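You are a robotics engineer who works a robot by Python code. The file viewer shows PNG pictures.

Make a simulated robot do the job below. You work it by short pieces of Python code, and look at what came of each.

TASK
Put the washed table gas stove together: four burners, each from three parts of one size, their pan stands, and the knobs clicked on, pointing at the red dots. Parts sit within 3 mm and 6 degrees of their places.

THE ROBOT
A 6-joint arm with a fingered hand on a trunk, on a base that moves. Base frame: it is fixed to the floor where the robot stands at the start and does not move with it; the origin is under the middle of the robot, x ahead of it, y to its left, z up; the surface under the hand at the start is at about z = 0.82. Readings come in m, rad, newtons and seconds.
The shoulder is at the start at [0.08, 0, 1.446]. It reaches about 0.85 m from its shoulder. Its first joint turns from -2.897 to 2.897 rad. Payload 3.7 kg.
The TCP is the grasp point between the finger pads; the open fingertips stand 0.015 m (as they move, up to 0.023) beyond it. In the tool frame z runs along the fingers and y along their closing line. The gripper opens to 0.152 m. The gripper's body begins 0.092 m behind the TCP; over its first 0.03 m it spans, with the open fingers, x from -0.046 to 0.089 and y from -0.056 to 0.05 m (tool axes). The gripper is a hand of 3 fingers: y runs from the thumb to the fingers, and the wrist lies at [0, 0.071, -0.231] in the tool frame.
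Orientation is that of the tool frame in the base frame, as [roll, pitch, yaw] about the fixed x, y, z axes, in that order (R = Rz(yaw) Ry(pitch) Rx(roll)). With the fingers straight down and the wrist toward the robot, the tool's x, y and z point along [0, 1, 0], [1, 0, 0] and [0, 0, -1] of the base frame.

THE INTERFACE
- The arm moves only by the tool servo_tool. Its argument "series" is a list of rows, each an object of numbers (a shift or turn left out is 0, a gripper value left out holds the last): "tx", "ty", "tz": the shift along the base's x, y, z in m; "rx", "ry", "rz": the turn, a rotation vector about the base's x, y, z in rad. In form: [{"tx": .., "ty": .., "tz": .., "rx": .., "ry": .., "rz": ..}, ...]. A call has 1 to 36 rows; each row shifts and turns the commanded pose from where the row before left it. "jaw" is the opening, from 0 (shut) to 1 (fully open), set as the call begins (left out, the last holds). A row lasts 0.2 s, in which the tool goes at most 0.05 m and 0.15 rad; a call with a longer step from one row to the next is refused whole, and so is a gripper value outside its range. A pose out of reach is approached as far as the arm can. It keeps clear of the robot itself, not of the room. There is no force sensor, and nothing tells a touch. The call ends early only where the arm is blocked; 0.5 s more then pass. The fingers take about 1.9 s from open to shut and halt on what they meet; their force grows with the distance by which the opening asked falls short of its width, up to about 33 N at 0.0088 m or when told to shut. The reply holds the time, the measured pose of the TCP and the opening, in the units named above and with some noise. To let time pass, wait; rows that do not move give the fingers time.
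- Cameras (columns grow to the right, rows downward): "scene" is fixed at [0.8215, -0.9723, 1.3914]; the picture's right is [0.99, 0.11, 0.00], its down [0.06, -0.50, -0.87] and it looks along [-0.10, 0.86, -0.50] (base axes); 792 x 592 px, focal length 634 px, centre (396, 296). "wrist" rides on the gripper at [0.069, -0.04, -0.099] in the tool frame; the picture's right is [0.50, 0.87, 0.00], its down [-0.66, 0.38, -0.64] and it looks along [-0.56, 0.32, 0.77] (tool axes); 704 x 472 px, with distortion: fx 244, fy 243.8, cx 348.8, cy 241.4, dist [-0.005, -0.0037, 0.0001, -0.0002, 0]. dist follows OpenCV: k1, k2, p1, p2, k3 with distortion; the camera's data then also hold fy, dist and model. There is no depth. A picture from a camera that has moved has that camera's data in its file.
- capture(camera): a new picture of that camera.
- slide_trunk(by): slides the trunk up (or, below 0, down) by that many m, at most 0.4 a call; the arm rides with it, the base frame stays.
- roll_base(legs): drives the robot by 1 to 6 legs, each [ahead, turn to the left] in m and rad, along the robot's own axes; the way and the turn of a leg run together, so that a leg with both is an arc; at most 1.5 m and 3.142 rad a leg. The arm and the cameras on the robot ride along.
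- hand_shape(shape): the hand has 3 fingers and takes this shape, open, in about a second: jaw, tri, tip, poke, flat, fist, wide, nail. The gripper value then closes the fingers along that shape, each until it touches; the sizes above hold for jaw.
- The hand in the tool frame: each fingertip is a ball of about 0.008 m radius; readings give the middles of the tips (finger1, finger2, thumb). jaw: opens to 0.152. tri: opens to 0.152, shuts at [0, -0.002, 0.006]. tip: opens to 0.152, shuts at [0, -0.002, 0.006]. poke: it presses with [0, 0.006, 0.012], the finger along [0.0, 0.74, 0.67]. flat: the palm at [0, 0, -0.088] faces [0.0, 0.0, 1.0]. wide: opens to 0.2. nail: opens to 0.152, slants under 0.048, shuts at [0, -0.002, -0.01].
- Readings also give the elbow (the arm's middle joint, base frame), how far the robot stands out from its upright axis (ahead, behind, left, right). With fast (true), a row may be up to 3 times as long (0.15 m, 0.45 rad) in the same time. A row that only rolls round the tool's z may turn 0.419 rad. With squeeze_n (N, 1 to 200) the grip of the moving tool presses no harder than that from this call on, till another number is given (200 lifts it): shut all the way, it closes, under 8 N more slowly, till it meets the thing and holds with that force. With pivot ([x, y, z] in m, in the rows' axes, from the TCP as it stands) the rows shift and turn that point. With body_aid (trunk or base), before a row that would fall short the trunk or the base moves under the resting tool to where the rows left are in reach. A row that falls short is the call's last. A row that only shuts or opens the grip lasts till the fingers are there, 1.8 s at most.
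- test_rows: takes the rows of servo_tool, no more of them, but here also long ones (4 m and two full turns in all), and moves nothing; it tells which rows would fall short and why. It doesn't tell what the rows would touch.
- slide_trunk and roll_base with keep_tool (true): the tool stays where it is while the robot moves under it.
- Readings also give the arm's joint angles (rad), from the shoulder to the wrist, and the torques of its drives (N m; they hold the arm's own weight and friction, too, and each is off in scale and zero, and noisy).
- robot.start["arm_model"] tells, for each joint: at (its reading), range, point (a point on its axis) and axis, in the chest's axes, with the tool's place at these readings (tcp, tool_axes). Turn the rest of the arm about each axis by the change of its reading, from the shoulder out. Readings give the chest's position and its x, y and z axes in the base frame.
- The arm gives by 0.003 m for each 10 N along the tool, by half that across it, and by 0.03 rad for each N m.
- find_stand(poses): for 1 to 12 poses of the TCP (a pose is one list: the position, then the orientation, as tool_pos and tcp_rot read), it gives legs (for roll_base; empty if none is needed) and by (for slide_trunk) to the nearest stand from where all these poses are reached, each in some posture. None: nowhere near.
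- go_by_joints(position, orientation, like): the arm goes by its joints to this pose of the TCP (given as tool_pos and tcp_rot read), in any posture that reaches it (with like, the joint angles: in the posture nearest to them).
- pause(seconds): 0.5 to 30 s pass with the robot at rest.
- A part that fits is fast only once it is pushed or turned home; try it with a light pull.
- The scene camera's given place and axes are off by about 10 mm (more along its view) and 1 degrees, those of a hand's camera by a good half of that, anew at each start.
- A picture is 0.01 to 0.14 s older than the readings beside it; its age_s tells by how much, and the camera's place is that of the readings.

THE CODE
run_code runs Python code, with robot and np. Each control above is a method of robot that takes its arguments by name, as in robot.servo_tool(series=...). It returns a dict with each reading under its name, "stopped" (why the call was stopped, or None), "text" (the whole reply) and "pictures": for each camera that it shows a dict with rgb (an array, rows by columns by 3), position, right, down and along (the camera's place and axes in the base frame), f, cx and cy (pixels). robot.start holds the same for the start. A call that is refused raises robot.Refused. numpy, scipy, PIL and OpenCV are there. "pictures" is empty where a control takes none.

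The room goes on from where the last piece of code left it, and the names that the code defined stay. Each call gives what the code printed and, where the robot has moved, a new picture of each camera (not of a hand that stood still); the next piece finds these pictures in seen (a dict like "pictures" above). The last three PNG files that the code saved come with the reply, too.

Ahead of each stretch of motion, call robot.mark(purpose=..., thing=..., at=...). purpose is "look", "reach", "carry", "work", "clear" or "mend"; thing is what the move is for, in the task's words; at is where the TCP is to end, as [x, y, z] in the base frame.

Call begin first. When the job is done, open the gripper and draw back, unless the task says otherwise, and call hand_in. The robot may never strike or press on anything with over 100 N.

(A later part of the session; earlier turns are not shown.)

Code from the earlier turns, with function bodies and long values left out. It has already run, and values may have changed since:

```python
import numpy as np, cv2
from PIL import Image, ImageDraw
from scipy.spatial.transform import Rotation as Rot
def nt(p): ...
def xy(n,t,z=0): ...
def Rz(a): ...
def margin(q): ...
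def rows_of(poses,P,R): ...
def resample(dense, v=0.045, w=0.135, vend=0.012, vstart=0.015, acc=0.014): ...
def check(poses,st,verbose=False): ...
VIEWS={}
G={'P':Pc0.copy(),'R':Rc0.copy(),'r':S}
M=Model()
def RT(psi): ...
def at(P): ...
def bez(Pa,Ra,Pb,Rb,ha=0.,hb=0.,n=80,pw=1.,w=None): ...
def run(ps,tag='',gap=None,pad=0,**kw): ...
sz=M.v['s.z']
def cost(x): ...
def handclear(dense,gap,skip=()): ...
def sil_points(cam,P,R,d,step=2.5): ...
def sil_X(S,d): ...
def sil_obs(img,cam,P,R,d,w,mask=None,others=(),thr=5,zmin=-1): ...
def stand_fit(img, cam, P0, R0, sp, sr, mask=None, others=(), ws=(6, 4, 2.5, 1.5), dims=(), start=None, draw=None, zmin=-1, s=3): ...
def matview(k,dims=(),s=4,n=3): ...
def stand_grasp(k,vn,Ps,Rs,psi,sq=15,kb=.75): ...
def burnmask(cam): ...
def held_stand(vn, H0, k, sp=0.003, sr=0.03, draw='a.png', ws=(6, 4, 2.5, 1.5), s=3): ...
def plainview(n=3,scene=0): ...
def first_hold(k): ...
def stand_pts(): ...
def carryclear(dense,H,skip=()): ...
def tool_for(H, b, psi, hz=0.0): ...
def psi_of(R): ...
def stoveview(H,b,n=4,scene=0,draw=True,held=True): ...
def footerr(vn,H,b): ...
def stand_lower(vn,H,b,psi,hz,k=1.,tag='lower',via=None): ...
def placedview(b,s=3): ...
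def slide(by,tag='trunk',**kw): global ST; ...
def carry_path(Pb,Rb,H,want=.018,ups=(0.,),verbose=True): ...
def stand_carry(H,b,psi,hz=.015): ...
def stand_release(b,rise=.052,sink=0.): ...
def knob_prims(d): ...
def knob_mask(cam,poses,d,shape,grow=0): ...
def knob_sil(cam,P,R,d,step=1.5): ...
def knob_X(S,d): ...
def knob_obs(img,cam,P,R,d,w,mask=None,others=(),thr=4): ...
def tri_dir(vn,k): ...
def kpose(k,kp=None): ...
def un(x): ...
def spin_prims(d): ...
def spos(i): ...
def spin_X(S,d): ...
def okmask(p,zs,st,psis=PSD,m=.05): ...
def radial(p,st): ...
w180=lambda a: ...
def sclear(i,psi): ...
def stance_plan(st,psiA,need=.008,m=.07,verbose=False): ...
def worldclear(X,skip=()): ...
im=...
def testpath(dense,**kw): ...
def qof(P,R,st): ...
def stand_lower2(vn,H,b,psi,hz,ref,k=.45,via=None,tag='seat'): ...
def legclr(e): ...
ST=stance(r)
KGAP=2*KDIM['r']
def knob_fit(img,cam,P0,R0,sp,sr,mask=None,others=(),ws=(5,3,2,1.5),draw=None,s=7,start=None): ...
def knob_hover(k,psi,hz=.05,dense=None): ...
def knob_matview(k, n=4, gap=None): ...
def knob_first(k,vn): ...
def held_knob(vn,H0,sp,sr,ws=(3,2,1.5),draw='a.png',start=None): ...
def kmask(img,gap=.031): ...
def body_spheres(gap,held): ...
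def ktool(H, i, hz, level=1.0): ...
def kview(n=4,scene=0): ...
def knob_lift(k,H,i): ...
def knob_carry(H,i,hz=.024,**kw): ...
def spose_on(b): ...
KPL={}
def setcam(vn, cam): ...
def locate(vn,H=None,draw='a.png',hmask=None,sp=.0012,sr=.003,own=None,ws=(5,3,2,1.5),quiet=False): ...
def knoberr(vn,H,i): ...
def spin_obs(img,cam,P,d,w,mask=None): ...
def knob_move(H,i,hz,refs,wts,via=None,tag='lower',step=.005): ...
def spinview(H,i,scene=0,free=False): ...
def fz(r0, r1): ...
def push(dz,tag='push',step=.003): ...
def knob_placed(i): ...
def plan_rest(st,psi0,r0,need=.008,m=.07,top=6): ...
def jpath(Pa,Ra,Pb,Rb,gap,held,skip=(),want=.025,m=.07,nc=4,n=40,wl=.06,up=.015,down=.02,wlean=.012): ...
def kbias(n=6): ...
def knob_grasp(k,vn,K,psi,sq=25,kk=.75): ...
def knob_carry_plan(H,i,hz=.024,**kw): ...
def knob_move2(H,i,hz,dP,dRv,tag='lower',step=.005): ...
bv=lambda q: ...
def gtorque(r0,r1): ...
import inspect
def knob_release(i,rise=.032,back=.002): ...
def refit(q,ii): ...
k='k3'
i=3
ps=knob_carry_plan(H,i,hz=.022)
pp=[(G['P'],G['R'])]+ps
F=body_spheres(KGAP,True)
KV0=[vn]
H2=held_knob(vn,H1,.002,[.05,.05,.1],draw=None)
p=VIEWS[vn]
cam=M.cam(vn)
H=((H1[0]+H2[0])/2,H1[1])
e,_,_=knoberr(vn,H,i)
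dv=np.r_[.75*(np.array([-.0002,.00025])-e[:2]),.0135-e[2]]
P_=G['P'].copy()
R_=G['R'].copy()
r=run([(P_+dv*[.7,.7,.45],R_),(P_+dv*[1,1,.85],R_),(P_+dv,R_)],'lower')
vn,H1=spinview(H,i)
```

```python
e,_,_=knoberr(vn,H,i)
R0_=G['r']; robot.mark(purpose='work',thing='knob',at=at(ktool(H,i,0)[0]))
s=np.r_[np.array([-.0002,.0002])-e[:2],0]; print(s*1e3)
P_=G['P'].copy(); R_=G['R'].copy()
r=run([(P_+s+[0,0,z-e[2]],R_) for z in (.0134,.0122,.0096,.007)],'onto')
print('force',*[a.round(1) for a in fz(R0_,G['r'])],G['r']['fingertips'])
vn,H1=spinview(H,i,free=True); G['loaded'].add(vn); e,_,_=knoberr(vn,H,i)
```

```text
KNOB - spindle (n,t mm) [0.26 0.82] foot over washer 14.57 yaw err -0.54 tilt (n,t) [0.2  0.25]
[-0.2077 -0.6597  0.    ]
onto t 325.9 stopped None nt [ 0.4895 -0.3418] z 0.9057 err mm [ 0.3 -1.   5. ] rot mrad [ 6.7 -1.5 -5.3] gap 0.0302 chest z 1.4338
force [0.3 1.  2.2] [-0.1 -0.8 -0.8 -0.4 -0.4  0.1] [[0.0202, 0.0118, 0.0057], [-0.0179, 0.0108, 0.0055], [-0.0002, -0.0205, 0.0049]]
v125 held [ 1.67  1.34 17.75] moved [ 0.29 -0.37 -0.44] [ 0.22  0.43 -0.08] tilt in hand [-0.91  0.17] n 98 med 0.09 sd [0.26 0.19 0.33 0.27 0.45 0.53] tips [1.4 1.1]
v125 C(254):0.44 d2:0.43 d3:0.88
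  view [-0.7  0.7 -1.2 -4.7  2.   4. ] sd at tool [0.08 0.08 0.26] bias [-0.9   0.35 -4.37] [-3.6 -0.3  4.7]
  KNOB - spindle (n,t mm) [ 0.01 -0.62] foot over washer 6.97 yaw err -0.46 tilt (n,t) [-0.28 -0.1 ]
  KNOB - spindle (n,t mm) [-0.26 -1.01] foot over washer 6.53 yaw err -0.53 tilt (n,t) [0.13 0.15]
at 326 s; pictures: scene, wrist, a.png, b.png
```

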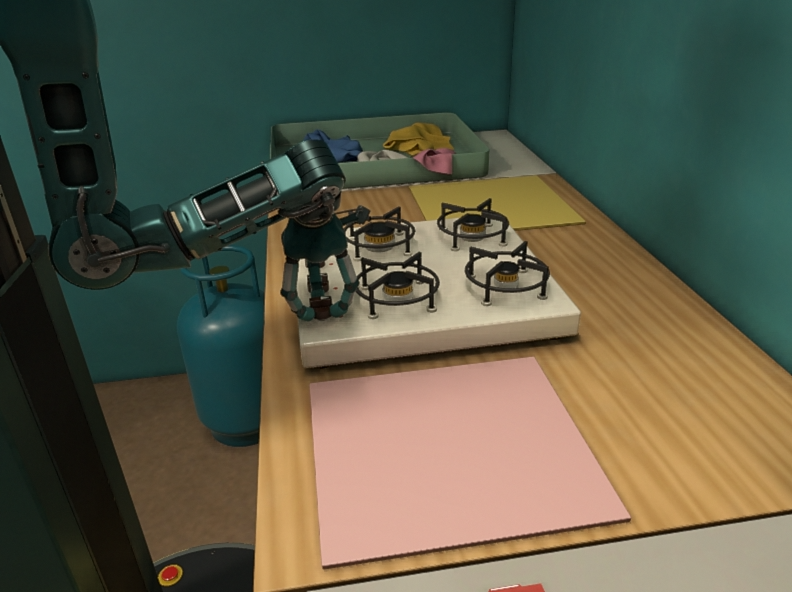

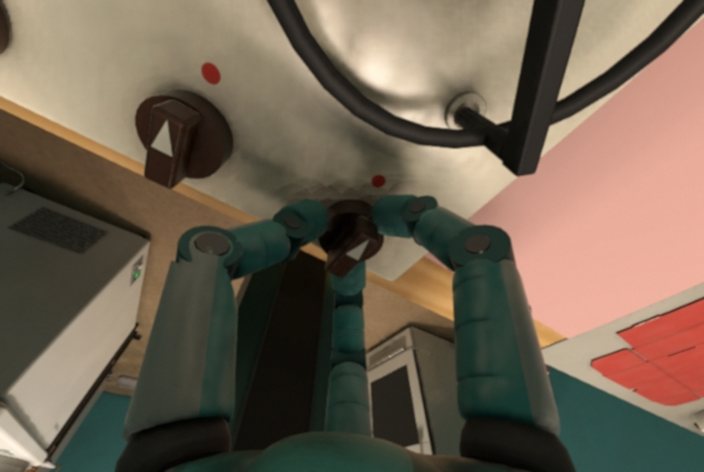

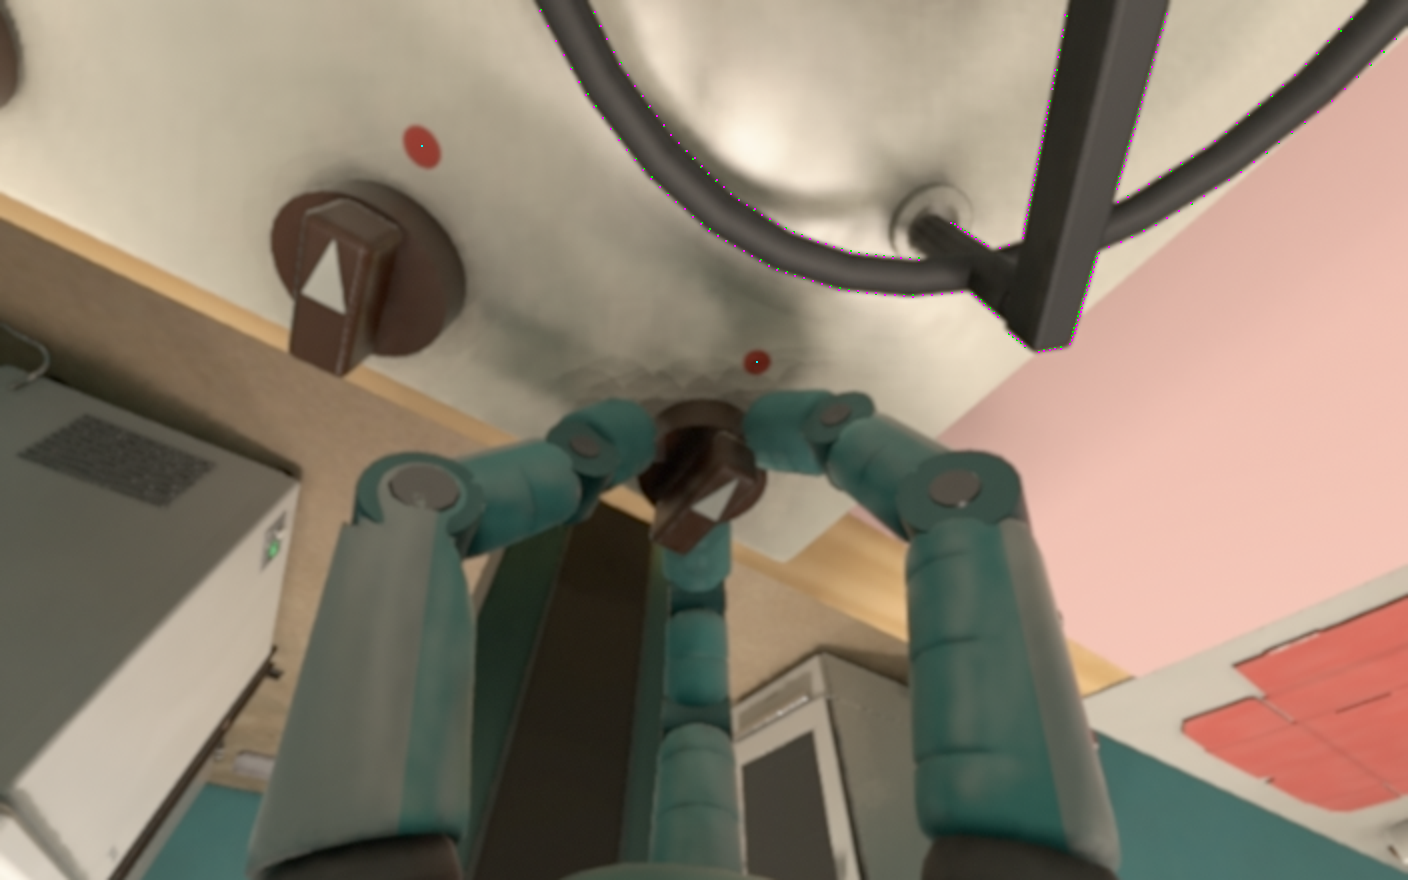

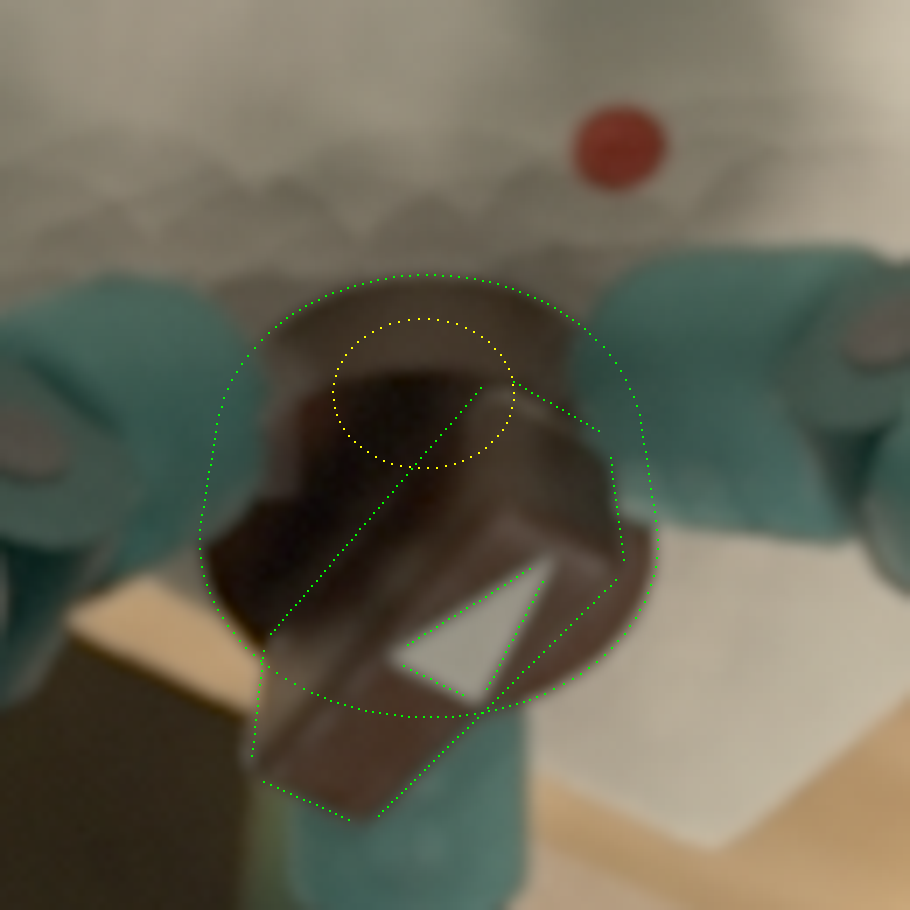

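```python
dz=-(e[2]+.0056); P_=G['P'].copy(); R_=G['R'].copy(); s=np.array([0,.0005,0])
r=run([(P_+s+[0,0,dz*(j+1)/4],R_) for j in range(4)],'push')
print('force',*[a.round(1) for a in fz(R0_,G['r'])],G['r']['fingertips'])
vn,H1=spinview(H,i,free=True); G['loaded'].add(vn); e,_,_=knoberr(vn,H,i)
```

```text
push t 327.2 stopped None nt [ 0.4896 -0.341 ] z 0.8957 err mm [ 0.2 -0.6  7.2] rot mrad [ 9.3 -2.7 -7.3] gap 0.0303 chest z 1.4336
force [-0.9 -0.7 11.3] [ 0.  -2.  -2.9 -0.8 -0.1 -0.1] [[0.0202, 0.0118, 0.0057], [-0.0183, 0.0111, 0.0052], [-0.0002, -0.0205, 0.0049]]
v126 held [ 1.3   1.61 17.09] moved [-0.09 -0.11 -1.11] [ 0.04 -0.2   0.15] tilt in hand [-0.28 -0.01] n 99 med 0.10 sd [0.29 0.21 0.35 0.27 0.45 0.48] tips [1.1 1.2]
v126 C(232):0.46 d2:0.47 d3:0.30
  view [-0.3  1.  -0.9 -4.5  4.3  2.4] sd at tool [0.07 0.07 0.18] bias [-0.64 -0.14 -8.39] [-5.3  1.5  5.9]
  KNOB - spindle (n,t mm) [-0.25  0.12] foot over washer -0.47 yaw err -0.75 tilt (n,t) [0.21 0.06]
  KNOB - spindle (n,t mm) [-0.17  0.02] foot over washer -1.58 yaw err -0.60 tilt (n,t) [-0.    0.09]
at 327 s; pictures: scene, wrist, a.png, b.png
```

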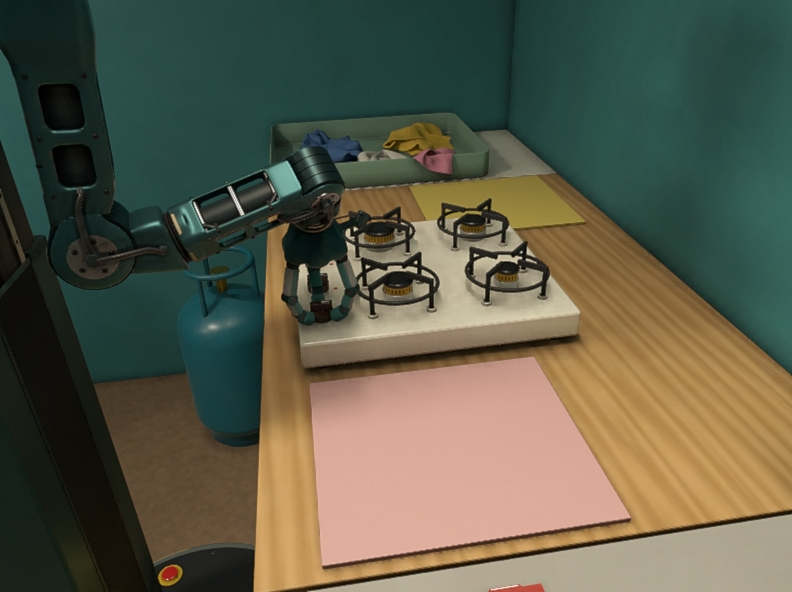

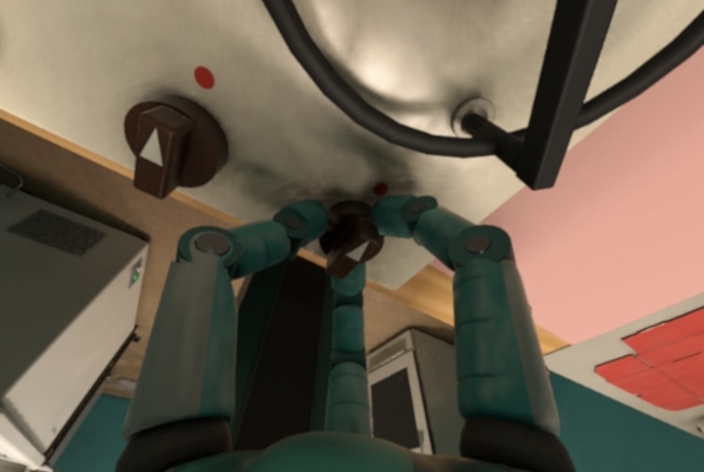

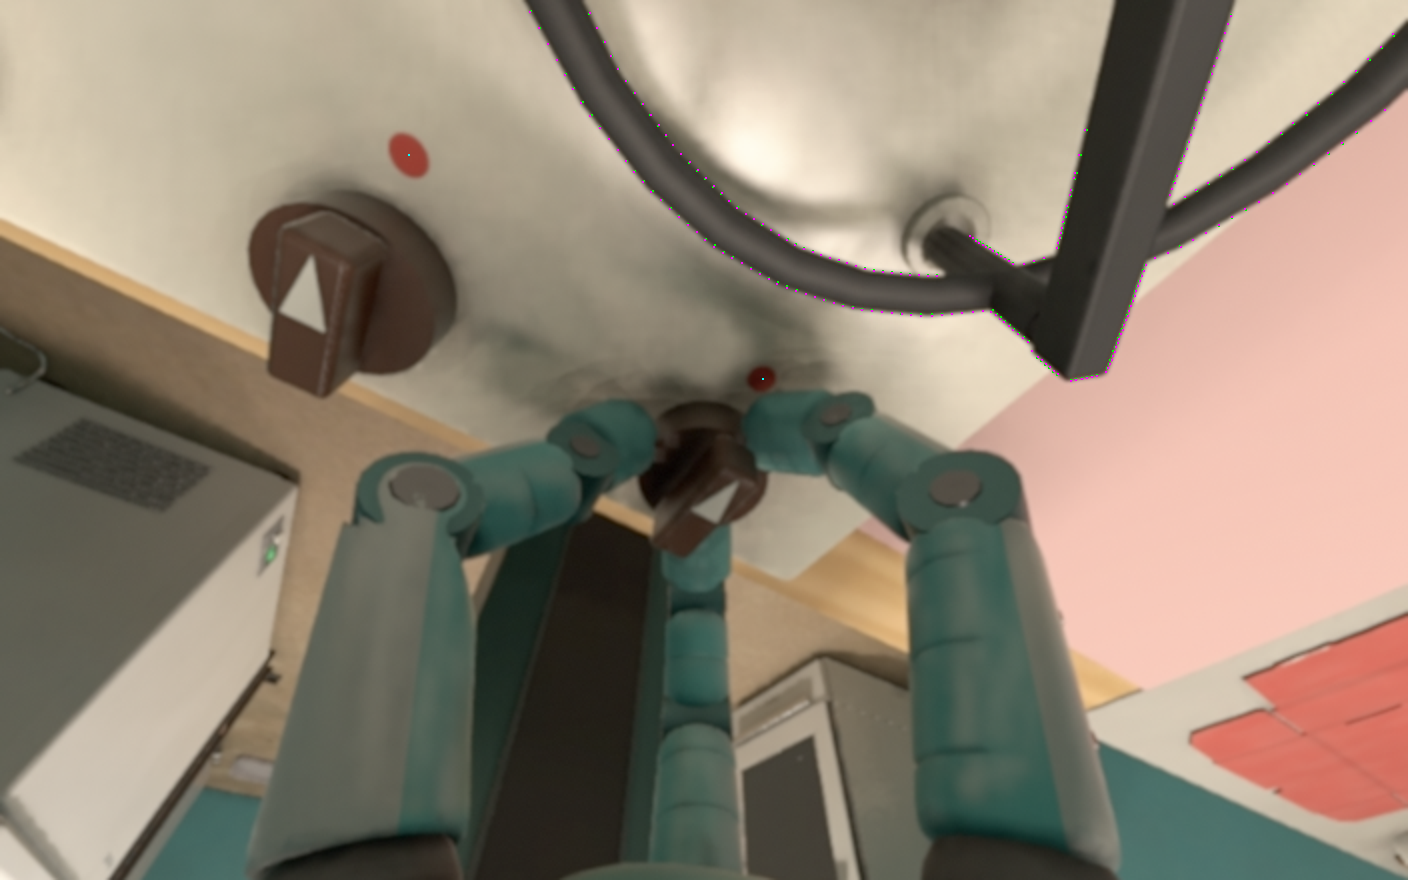

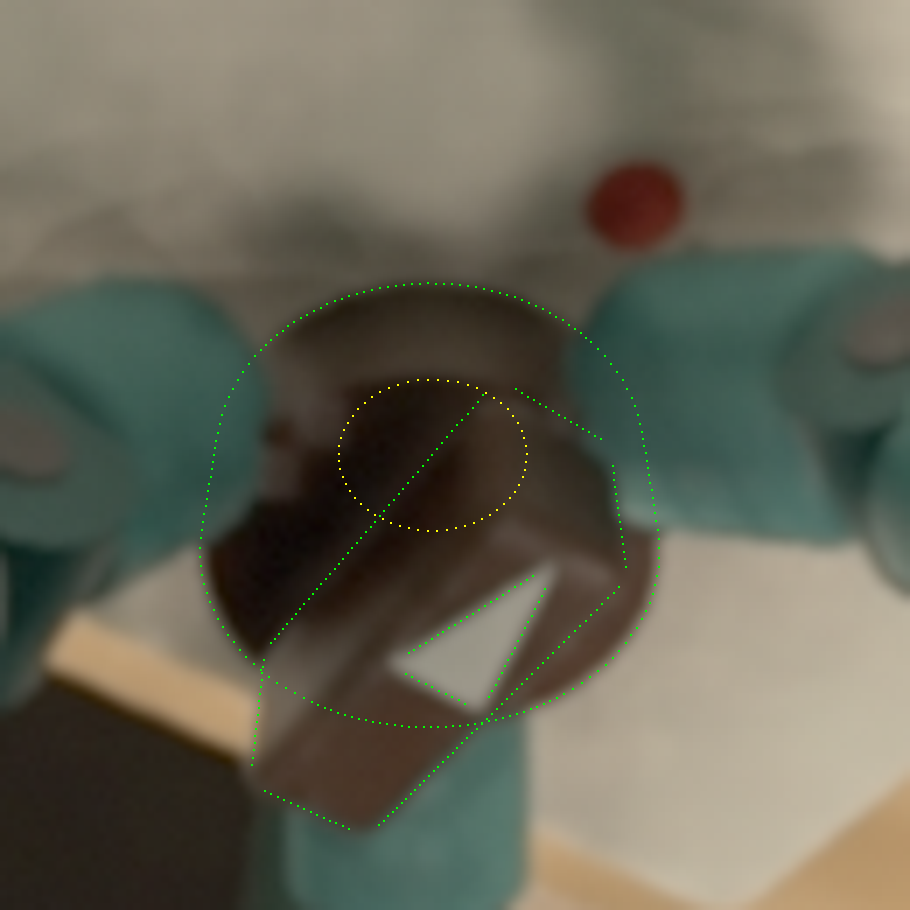

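```python
push(.0055,'ease')
P_=G['P'].copy()
r=run([(P_+[0,0,z],G['R'].copy()) for z in (0,0,.0015,.003,.0045)],'pull',gap=0,squeeze_n=1.2); print(r['fingertips'],*[a.round(1) for a in fz(R0_,r)])
Hs=(H[0]+[0,0,.004],H[1])
vn,H1=spinview(Hs,i,free=True); G['loaded'].add(vn); refit(vn,i)
```

```text
ease t 328.1 stopped None nt [ 0.4897 -0.3405] z 0.8961 err mm [ 0.1 -0.1  2.1] rot mrad [ 9.1  0.5 -6.3] gap 0.0303 chest z 1.4344
   force [-0.6 -1.1  0.2] [-0.1  0.8 -0.   0.1 -0.1  0.1] [[0.0202, 0.0118, 0.0057], [-0.0183, 0.0111, 0.0052], [-0.0002, -0.0205, 0.0049]]
pull t 329.6 stopped None nt [ 0.4892 -0.3405] z 0.9006 err mm [-0.3 -0.3  2.1] rot mrad [ 9.1  0.5 -8.3] gap 0.0309 chest z 1.4346
[[0.0218, 0.0128, 0.0073], [-0.02, 0.0117, 0.0065], [0.0003, -0.0241, 0.0059]] [-0.8 -1.4 -1.6] [-0.3  1.5  0.4  0.1 -0.2  0.1]
v127 held [ 1.75  0.27 22.18] moved [ 0.37 -1.44 -0.02] [ 0.35  0.34 -0.14] tilt in hand [-0.82  0.3 ] n 106 med 0.10 sd [0.27 0.19 0.35 0.27 0.41 0.44] tips [1.2 0.1]
v127 C(246):0.42 d2:0.47 d3:0.77
  view [-0.   0.8 -1.5 -2.6  3.5  3.1] sd at tool [0.08 0.08 0.23] bias [-1.01  1.19 -3.5 ] [-1.4 -2.1  5.3]
  KNOB - spindle (n,t mm) [-0.09  0.04] foot over washer -0.46 yaw err -0.42 tilt (n,t) [-0.05 -0.13]
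v127 3 fit [-0.01  0.11] foot 1.58 tips [-0.4   0.26] H [ 1.83  0.2  22.05] cen [1.2 0.1] tilt [-0.  -0.2] bias [-1.   1.2 -3.5]
at 330 s; pictures: scene, wrist, a.png, b.png
```

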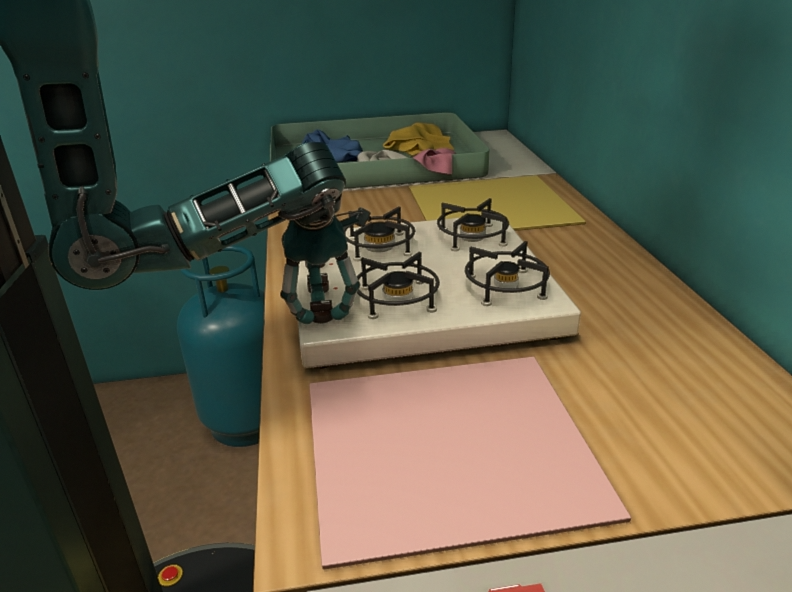

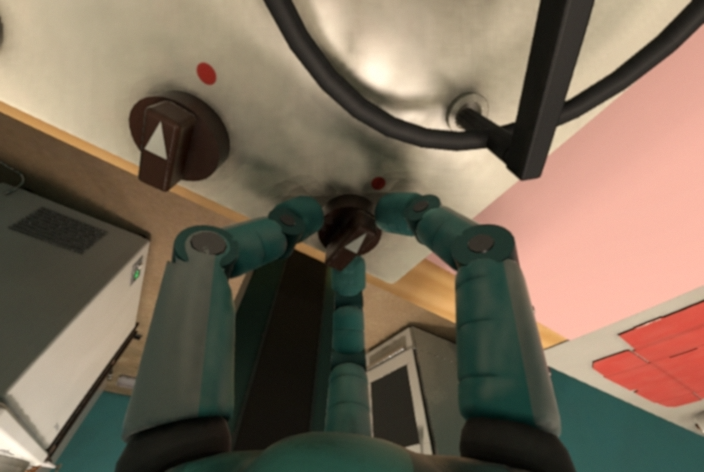

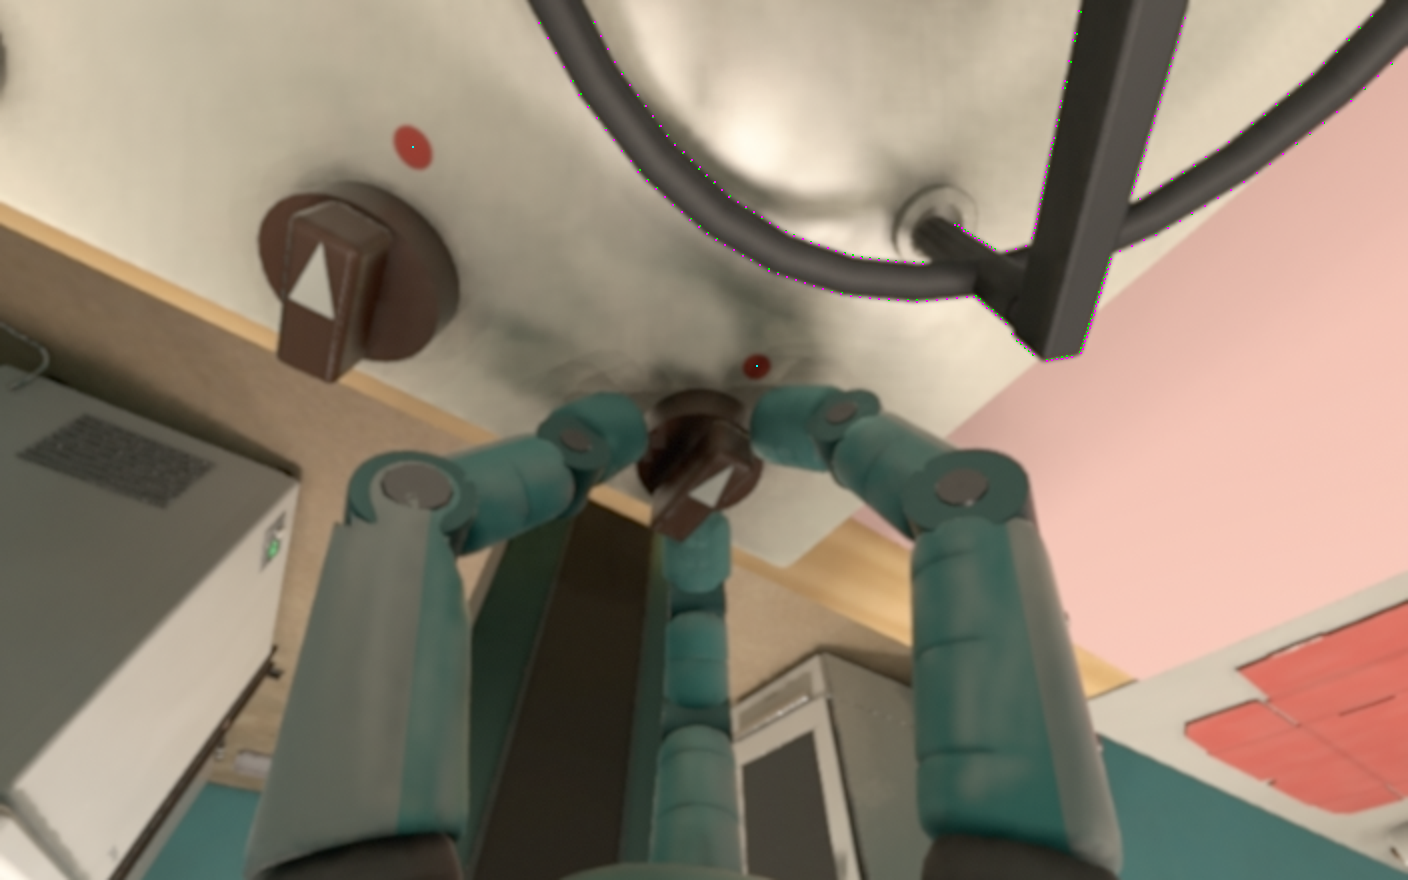

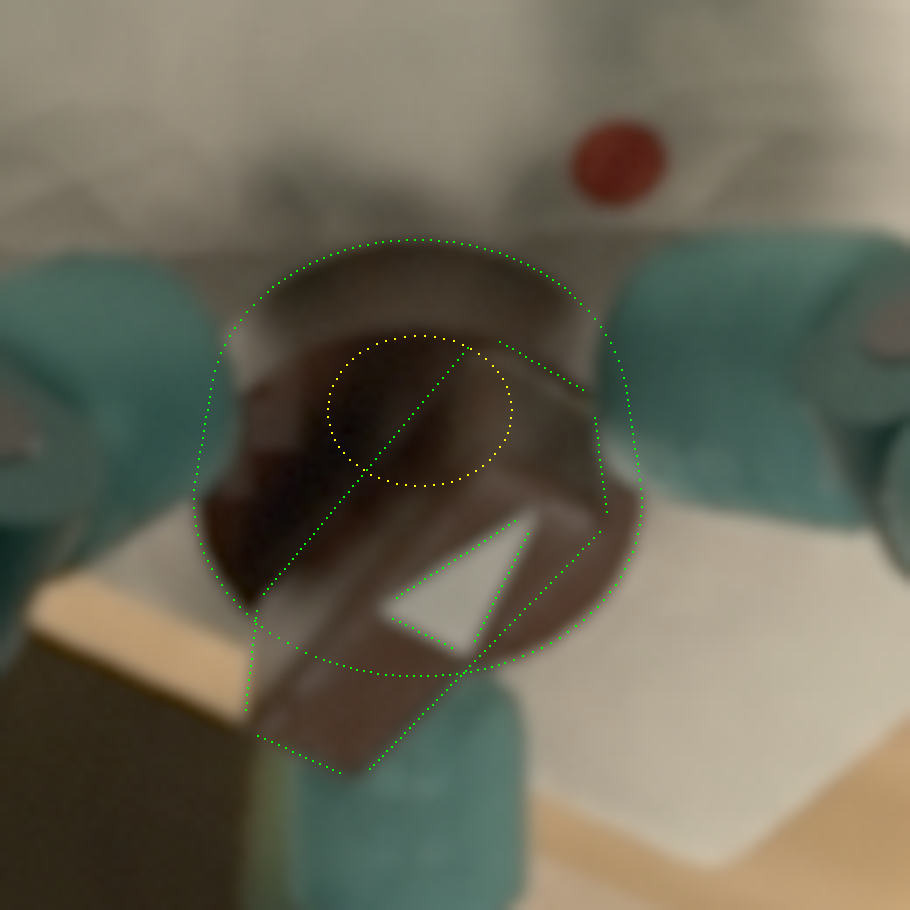

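```python
r=knob_release(3,rise=.032,back=0)
vn=knob_placed(3)
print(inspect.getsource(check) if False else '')
# candidates for the draw-back
P0=G['P'].copy(); R0=G['R'].copy()
for dn,dt,dz,dpsi,lean in [(-.04,0,.10,0,0),(-.04,0,.10,-15,0),(-.04,0,.10,-25,0),(-.03,0,.12,-30,0),(0,0,.12,-25,0),(-.04,0,.11,0,10),(-.04,0,.11,0,20),(-.04,0,.11,-15,10)]:
    Pe=P0+[dn,dt,dz]; Re=Rot.from_rotvec([0,-np.radians(lean),0]).as_matrix()@Rz(np.radians(dpsi))@R0
    try:
        ps=resample(bez(P0,R0,Pe,Re,.04,0),vend=.012)
        print(dn,dt,dz,dpsi,lean,len(ps),check(ps,ST),margin(qof(Pe,Re,ST)).round(2),robot.test_rows(series=rows_of(ps,P0,R0))['text'][:70].split('\n')[0])
    except Exception as ex: print(dn,dt,dz,dpsi,lean,'ERR',ex)
```

```text
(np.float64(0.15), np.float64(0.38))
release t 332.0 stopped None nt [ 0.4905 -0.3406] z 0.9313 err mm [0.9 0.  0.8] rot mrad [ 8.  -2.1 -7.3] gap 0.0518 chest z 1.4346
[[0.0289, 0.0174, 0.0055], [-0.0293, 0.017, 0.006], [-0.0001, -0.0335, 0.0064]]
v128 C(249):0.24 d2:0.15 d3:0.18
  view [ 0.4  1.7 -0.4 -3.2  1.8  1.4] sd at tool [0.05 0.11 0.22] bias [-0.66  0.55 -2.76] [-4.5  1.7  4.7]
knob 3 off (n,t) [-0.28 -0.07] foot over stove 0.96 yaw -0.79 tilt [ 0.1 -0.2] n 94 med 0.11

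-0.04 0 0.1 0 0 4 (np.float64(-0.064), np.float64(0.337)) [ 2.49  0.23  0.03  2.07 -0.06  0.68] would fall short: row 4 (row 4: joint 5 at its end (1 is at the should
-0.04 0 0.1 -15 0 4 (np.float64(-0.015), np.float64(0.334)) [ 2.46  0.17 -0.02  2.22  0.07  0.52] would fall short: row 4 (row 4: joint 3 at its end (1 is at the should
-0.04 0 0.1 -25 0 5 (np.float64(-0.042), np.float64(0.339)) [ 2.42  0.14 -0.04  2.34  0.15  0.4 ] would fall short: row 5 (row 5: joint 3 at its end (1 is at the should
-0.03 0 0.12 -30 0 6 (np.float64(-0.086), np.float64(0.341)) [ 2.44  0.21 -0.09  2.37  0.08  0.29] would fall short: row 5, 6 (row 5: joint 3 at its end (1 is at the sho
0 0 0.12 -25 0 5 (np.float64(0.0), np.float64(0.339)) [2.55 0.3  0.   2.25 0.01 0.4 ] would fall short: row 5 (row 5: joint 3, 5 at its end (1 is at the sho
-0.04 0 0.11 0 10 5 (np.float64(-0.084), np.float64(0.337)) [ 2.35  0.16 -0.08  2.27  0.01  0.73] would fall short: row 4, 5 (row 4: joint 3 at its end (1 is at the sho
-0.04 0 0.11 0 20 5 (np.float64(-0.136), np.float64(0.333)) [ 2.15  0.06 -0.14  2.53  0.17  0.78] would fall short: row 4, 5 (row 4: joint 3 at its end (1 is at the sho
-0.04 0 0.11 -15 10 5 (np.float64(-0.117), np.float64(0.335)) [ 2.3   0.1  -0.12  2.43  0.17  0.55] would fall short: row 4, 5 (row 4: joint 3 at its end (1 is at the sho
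at 332 s; pictures: scene, wrist, b.png, a.png
```

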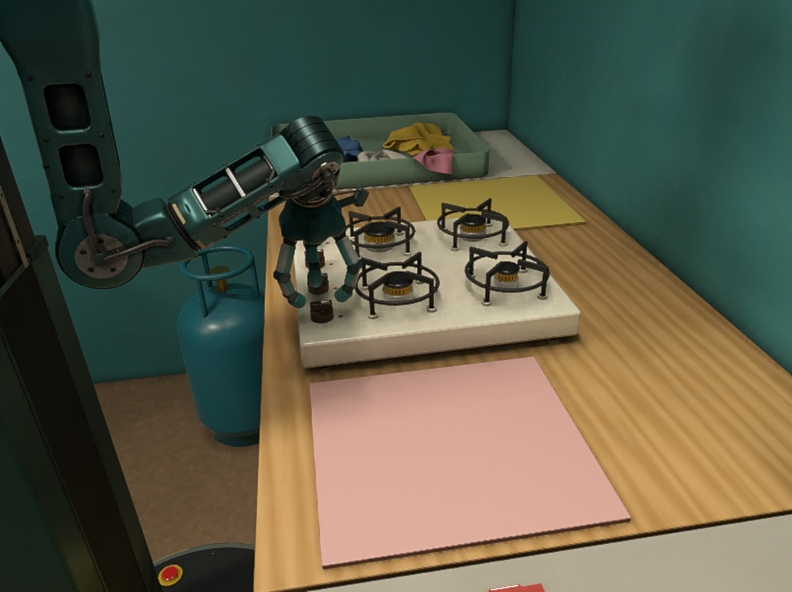

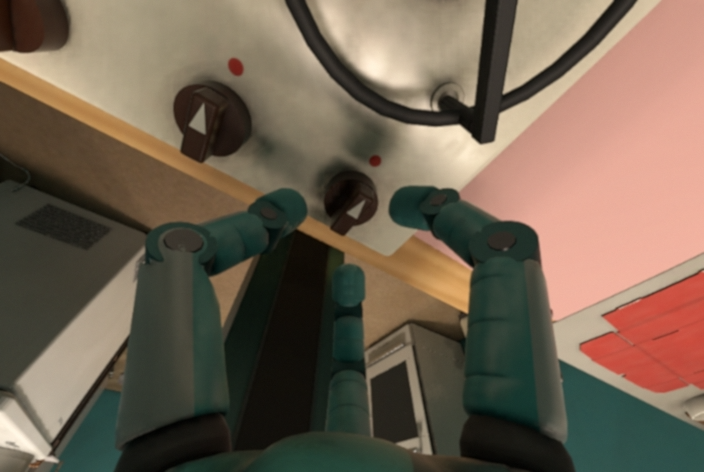

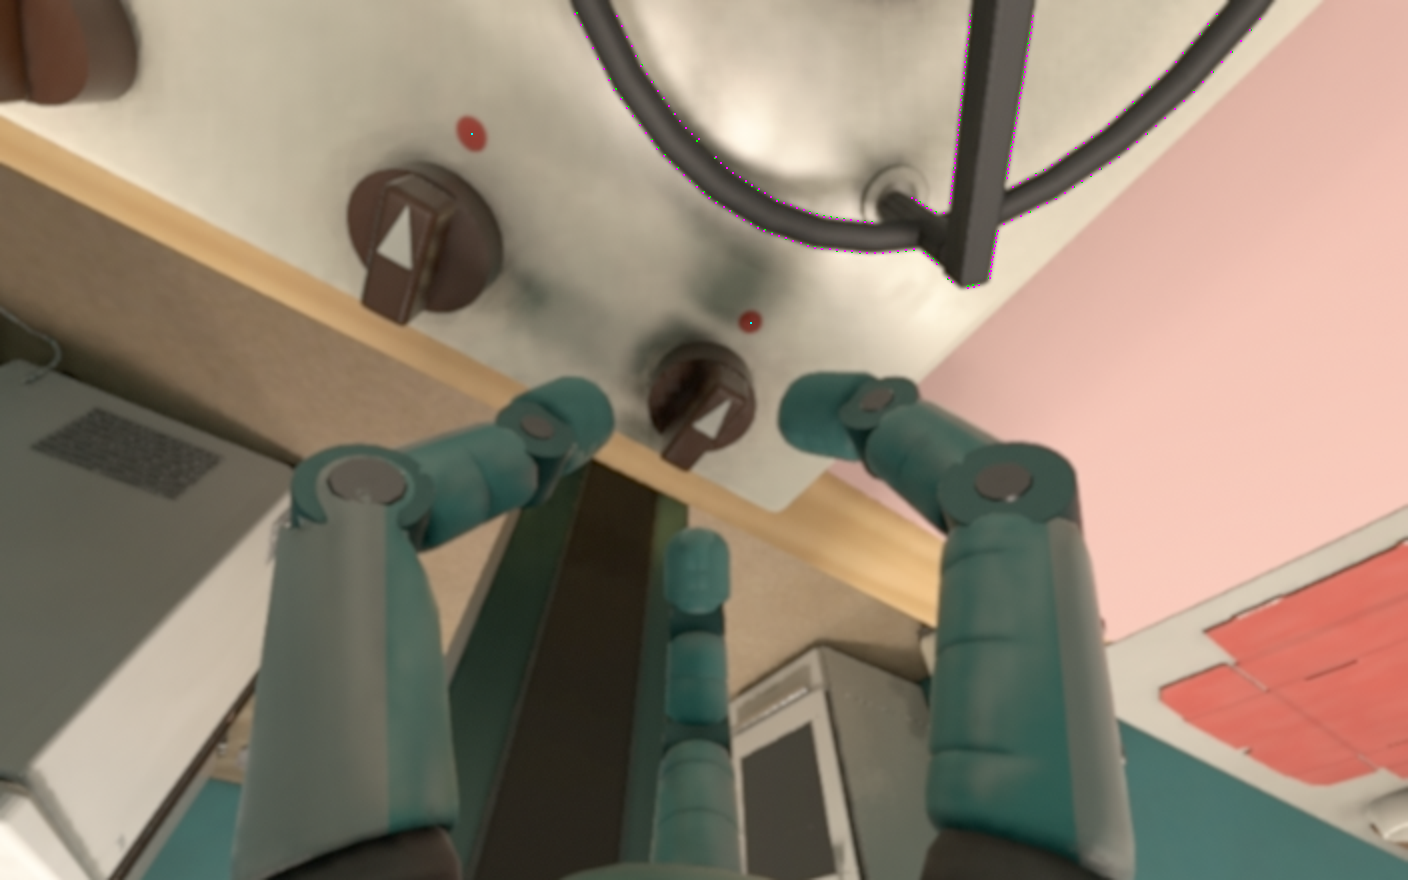

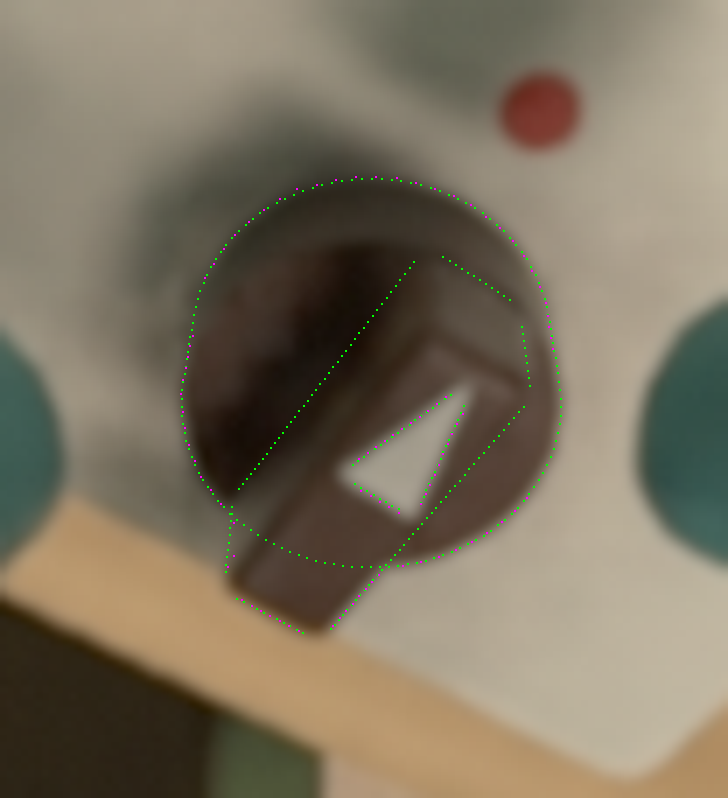

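```python
P0=G['P'].copy(); R0=G['R'].copy(); CAND={}
for n_,t_,z_,ps_ in [(.53,-.55,1.0,-110),(.55,-.55,1.0,-110),(.55,-.56,1.02,-120),(.5,-.58,.99,-115),(.56,-.58,1.0,-115),(.55,-.56,1.0,-125),(.58,-.56,1.02,-120)]:
    Pe=np.r_[xy(np.array([n_,t_]))[:2],z_] if True else None; Re=RT(ps_)
    try:
        d=bez(P0,R0,Pe,Re,.06,0); ps=resample(d,vend=.012); CAND[(n_,t_,z_,ps_)]=ps
        print(n_,t_,z_,ps_,nt(Pe).round(3),len(ps),check(ps,ST),margin(qof(Pe,Re,ST)).round(2),robot.test_rows(series=rows_of(ps,P0,R0))['text'][:70].split('\n')[0])
    except Exception as ex: print(n_,t_,z_,ps_,'ERR',ex)
imgs=[robot.capture(camera='scene')['pictures']['scene']['rgb'].astype(np.float32) for _ in range(6)]
im=np.mean(imgs,0)
from PIL import Image
Image.fromarray(np.clip(255*(im[185:345,280:590]/255)**.75,0,255).astype(np.uint8)).resize((310*5,160*5),Image.BICUBIC).save('a.png')
```

```text
Traceback (most recent call last):
  File "code201", line 3, in <module>
    Pe=np.r_[xy(np.array([n_,t_]))[:2],z_] if True else None; Re=RT(ps_)
             ~~^^^^^^^^^^^^^^^^^^^
TypeError: xy() missing 1 required positional argument: 't'
at 332 s; pictures: none, as the robot has not moved
```

```python
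P0=G['P'].copy(); R0=G['R'].copy(); CAND={}
for n_,t_,z_,ps_ in [(.53,-.55,1.0,-110),(.55,-.55,1.0,-110),(.55,-.56,1.02,-120),(.5,-.58,.99,-115),(.56,-.58,1.0,-115),(.55,-.56,1.0,-125),(.58,-.56,1.02,-120)]:
    Pe=np.r_[np.asarray(xy(n_,t_))[:2],z_]; Re=RT(ps_)
    try:
        d=bez(P0,R0,Pe,Re,.06,0); ps=resample(d,vend=.012); CAND[(n_,t_,z_,ps_)]=ps
        print(n_,t_,z_,ps_,nt(Pe).round(3),len(ps),check(ps,ST),margin(qof(Pe,Re,ST)).round(2),robot.test_rows(series=rows_of(ps,P0,R0))['text'][:70].split('\n')[0])
    except Exception as ex: print(n_,t_,z_,ps_,'ERR',ex)
imgs=[robot.capture(camera='scene')['pictures']['scene']['rgb'].astype(np.float32) for _ in range(6)]
im=np.mean(imgs,0)
from PIL import Image
Image.fromarray(np.clip(255*(im[185:345,280:590]/255)**.75,0,255).astype(np.uint8)).resize((310*5,160*5),Image.BICUBIC).save('a.png')
```

```text
0.53 -0.55 1.0 -110 [ 0.53 -0.55] 7 (np.float64(-0.214), np.float64(0.346)) [ 2.31  0.41  0.38  1.97 -0.21  1.11] would fall short: row 3, 4, 5, 6, 7 (row 3: joint 5 at its end (1 is a
0.55 -0.55 1.0 -110 [ 0.55 -0.55] 7 (np.float64(-0.183), np.float64(0.36)) [ 2.35  0.45  0.43  1.98 -0.18  1.1 ] would fall short: row 3, 4, 5, 6, 7 (row 3: joint 5 at its end (1 is a
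0.55 -0.56 1.02 -120 [ 0.55 -0.56] 8 (np.float64(-0.155), np.float64(0.343)) [ 2.32  0.47  0.36  1.98 -0.15  0.94] would fall short: row 4, 5, 6, 7, 8 (row 4: joint 5 at its end (1 is a
0.5 -0.58 0.99 -115 [ 0.5  -0.58] 8 (np.float64(-0.237), np.float64(0.344)) [ 2.15  0.36  0.37  1.97 -0.24  1.19] would fall short: row 4, 5, 6, 7, 8 (row 4: joint 5 at its end (1 is a
0.56 -0.58 1.0 -115 [ 0.56 -0.58] 8 (np.float64(-0.163), np.float64(0.376)) [ 2.29  0.5   0.5   2.   -0.16  1.1 ] would fall short: row 3, 4, 5, 6, 7, 8 (row 3: joint 5 at its end (1 i
0.55 -0.56 1.0 -125 [ 0.55 -0.56] 8 (np.float64(-0.065), np.float64(0.349)) [ 2.32  0.42  0.39  2.04 -0.06  0.95] would fall short: row 4, 5, 6, 8 (row 4: joint 5 at its end (1 is at t
0.58 -0.56 1.02 -120 [ 0.58 -0.56] 8 (np.float64(-0.116), np.float64(0.365)) [ 2.37  0.53  0.45  2.01 -0.11  0.93] would fall short: row 4, 5, 6, 7, 8 (row 4: joint 5 at its end (1 is a
at 332 s; pictures: scene, wrist, a.png
```

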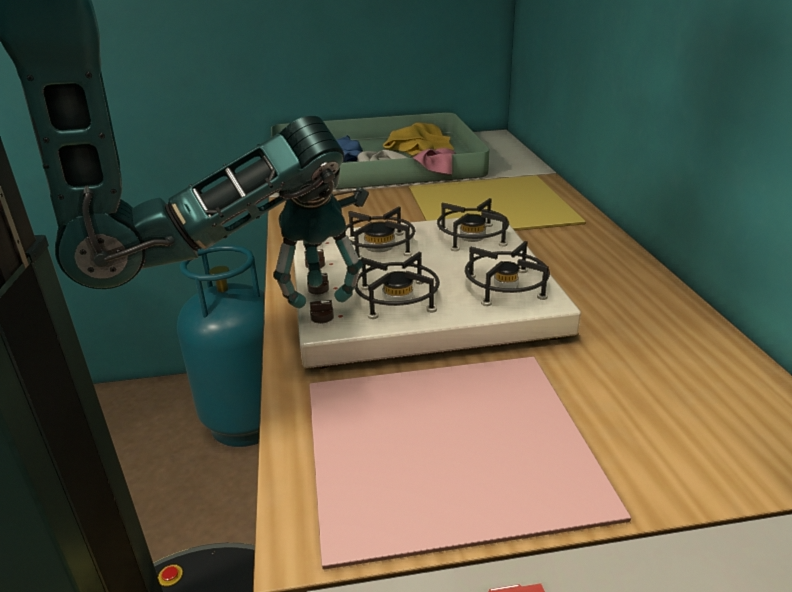

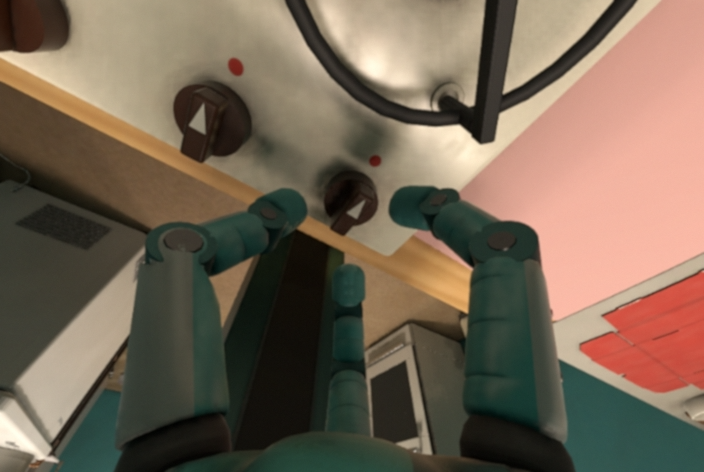

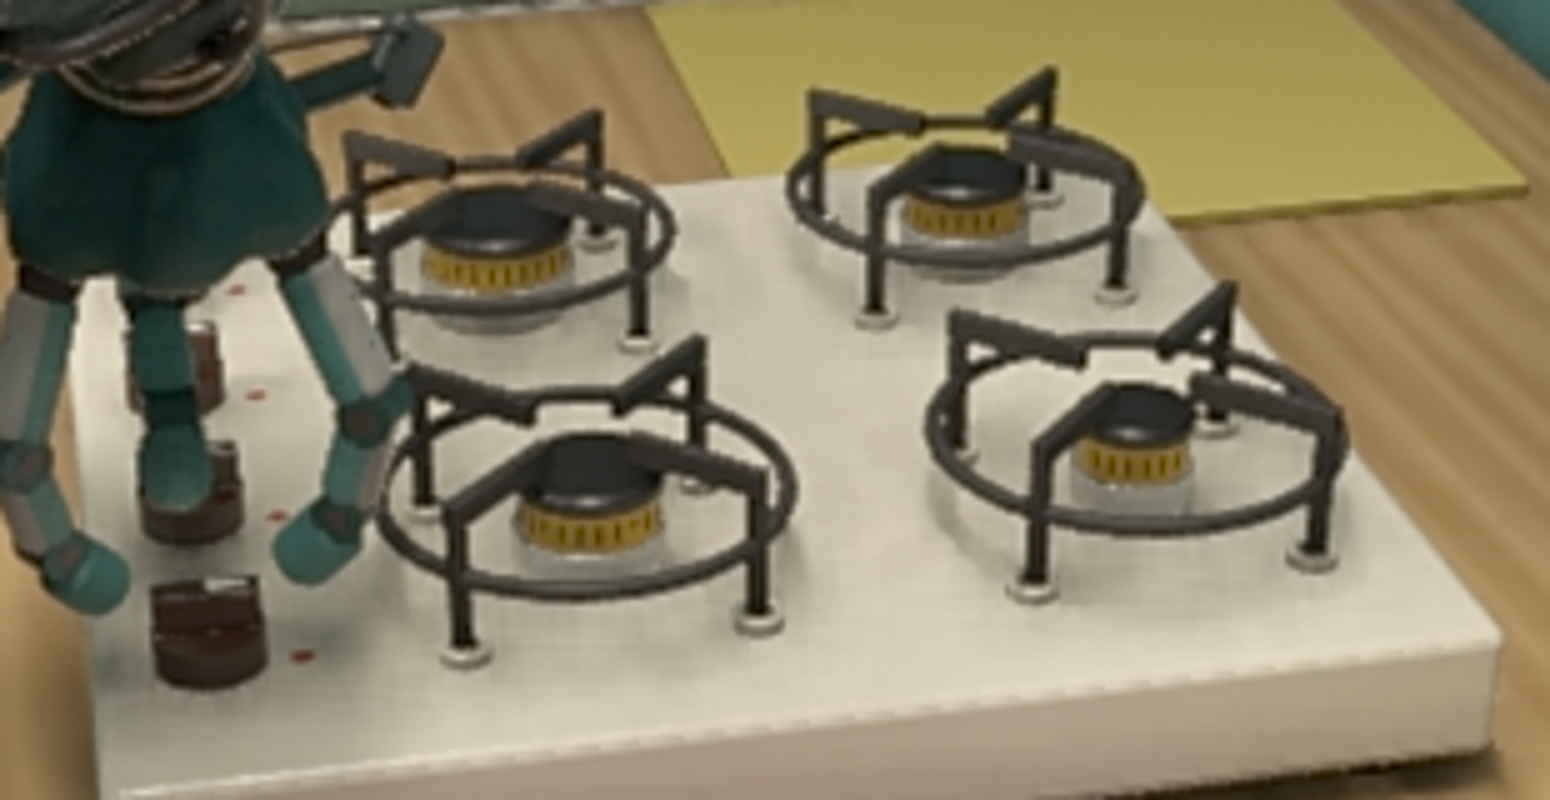

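```python
CAND={}
def simclear(ps,lag=.45,g0=.0518):
    pp=[(P0,R0)]+ps; out=[]
    for t in np.arange(0,.2*len(ps)+lag+.4,.05):
        s=np.clip((t-lag)/.2,0,len(ps)-1e-6); j=int(s); f=s-j
        out.append(handclear([(pp[j][0]*(1-f)+pp[j+1][0]*f,pp[j+(f>.5)][1])],min(g0+.08*t,.152))[0])
    return np.array(out)
for n_,t_,z_,ps_,lean in [(.53,-.55,1.0,-110,20),(.53,-.55,1.0,-115,25),(.55,-.55,1.01,-115,20),(.55,-.55,1.0,-120,15),(.54,-.54,1.01,-125,15),(.55,-.55,1.02,-110,28)]:
    Pe=np.r_[np.asarray(xy(n_,t_))[:2],z_]; Re=Rot.from_rotvec([0,-np.radians(lean),0]).as_matrix()@RT(ps_)
    d=bez(P0,R0,Pe,Re,.05,0); ps=resample(d,vend=.012); CAND[(n_,t_,z_,ps_,lean)]=ps
    print(n_,t_,z_,ps_,lean,len(ps),check(ps,ST),margin(qof(Pe,Re,ST)).round(2),robot.test_rows(series=rows_of(ps,P0,R0))['text'][:70].split('\n')[0])
    print('   ',(simclear(ps)[::2]*1e3).round())
```

```text
0.53 -0.55 1.0 -110 20 7 (np.float64(0.012), np.float64(0.333)) [2.2  0.17 0.19 1.98 0.01 1.46] every row is in reach
    [  9.  12.  15.  15.  13.  14.  20.  27.  39.  43.  49.  53.  50.  57.  68.  82.  96. 106. 113. 116. 116. 116. 116.]
0.53 -0.55 1.0 -115 25 7 (np.float64(0.06), np.float64(0.332)) [2.15 0.09 0.17 1.96 0.14 1.52] every row is in reach
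    [  9.  12.  15.  15.  13.  14.  21.  28.  40.  44.  50.  51.  48.  56.  69.  84.  99. 110. 118. 120. 120. 120. 120.]
0.55 -0.55 1.01 -115 20 7 (np.float64(0.058), np.float64(0.333)) [2.25 0.21 0.2  1.99 0.08 1.34] every row is in reach
    [  9.  12.  15.  15.  13.  14.  20.  27.  41.  46.  51.  48.  47.  55.  71.  86. 103. 115. 125. 128. 128. 128. 128.]
0.55 -0.55 1.0 -120 15 7 (np.float64(0.068), np.float64(0.334)) [2.28 0.24 0.25 2.02 0.09 1.22] every row is in reach
    [  9.  12.  15.  15.  13.  14.  21.  28.  40.  45.  48.  44.  42.  51.  68.  84. 101. 112. 119. 121. 121. 121. 121.]
0.54 -0.54 1.01 -125 15 8 (np.float64(0.1), np.float64(0.337)) [2.29 0.2  0.17 2.03 0.13 1.13] every row is in reach
    [  9.  12.  15.  15.  13.  13.  19.  24.  38.  45.  51.  54.  45.  46.  52.  63.  79.  92. 107. 116. 125. 129. 129. 129. 129.]
0.55 -0.55 1.02 -110 28 8 (np.float64(0.087), np.float64(0.335)) [2.21 0.15 0.14 1.96 0.11 1.52] every row is in reach
    [  9.  12.  15.  15.  13.  13.  18.  23.  38.  45.  51.  56.  50.  52.  58.  69.  84.  97. 110. 119. 128. 132. 132. 132. 132.]
at 332 s; pictures: scene, wrist
```

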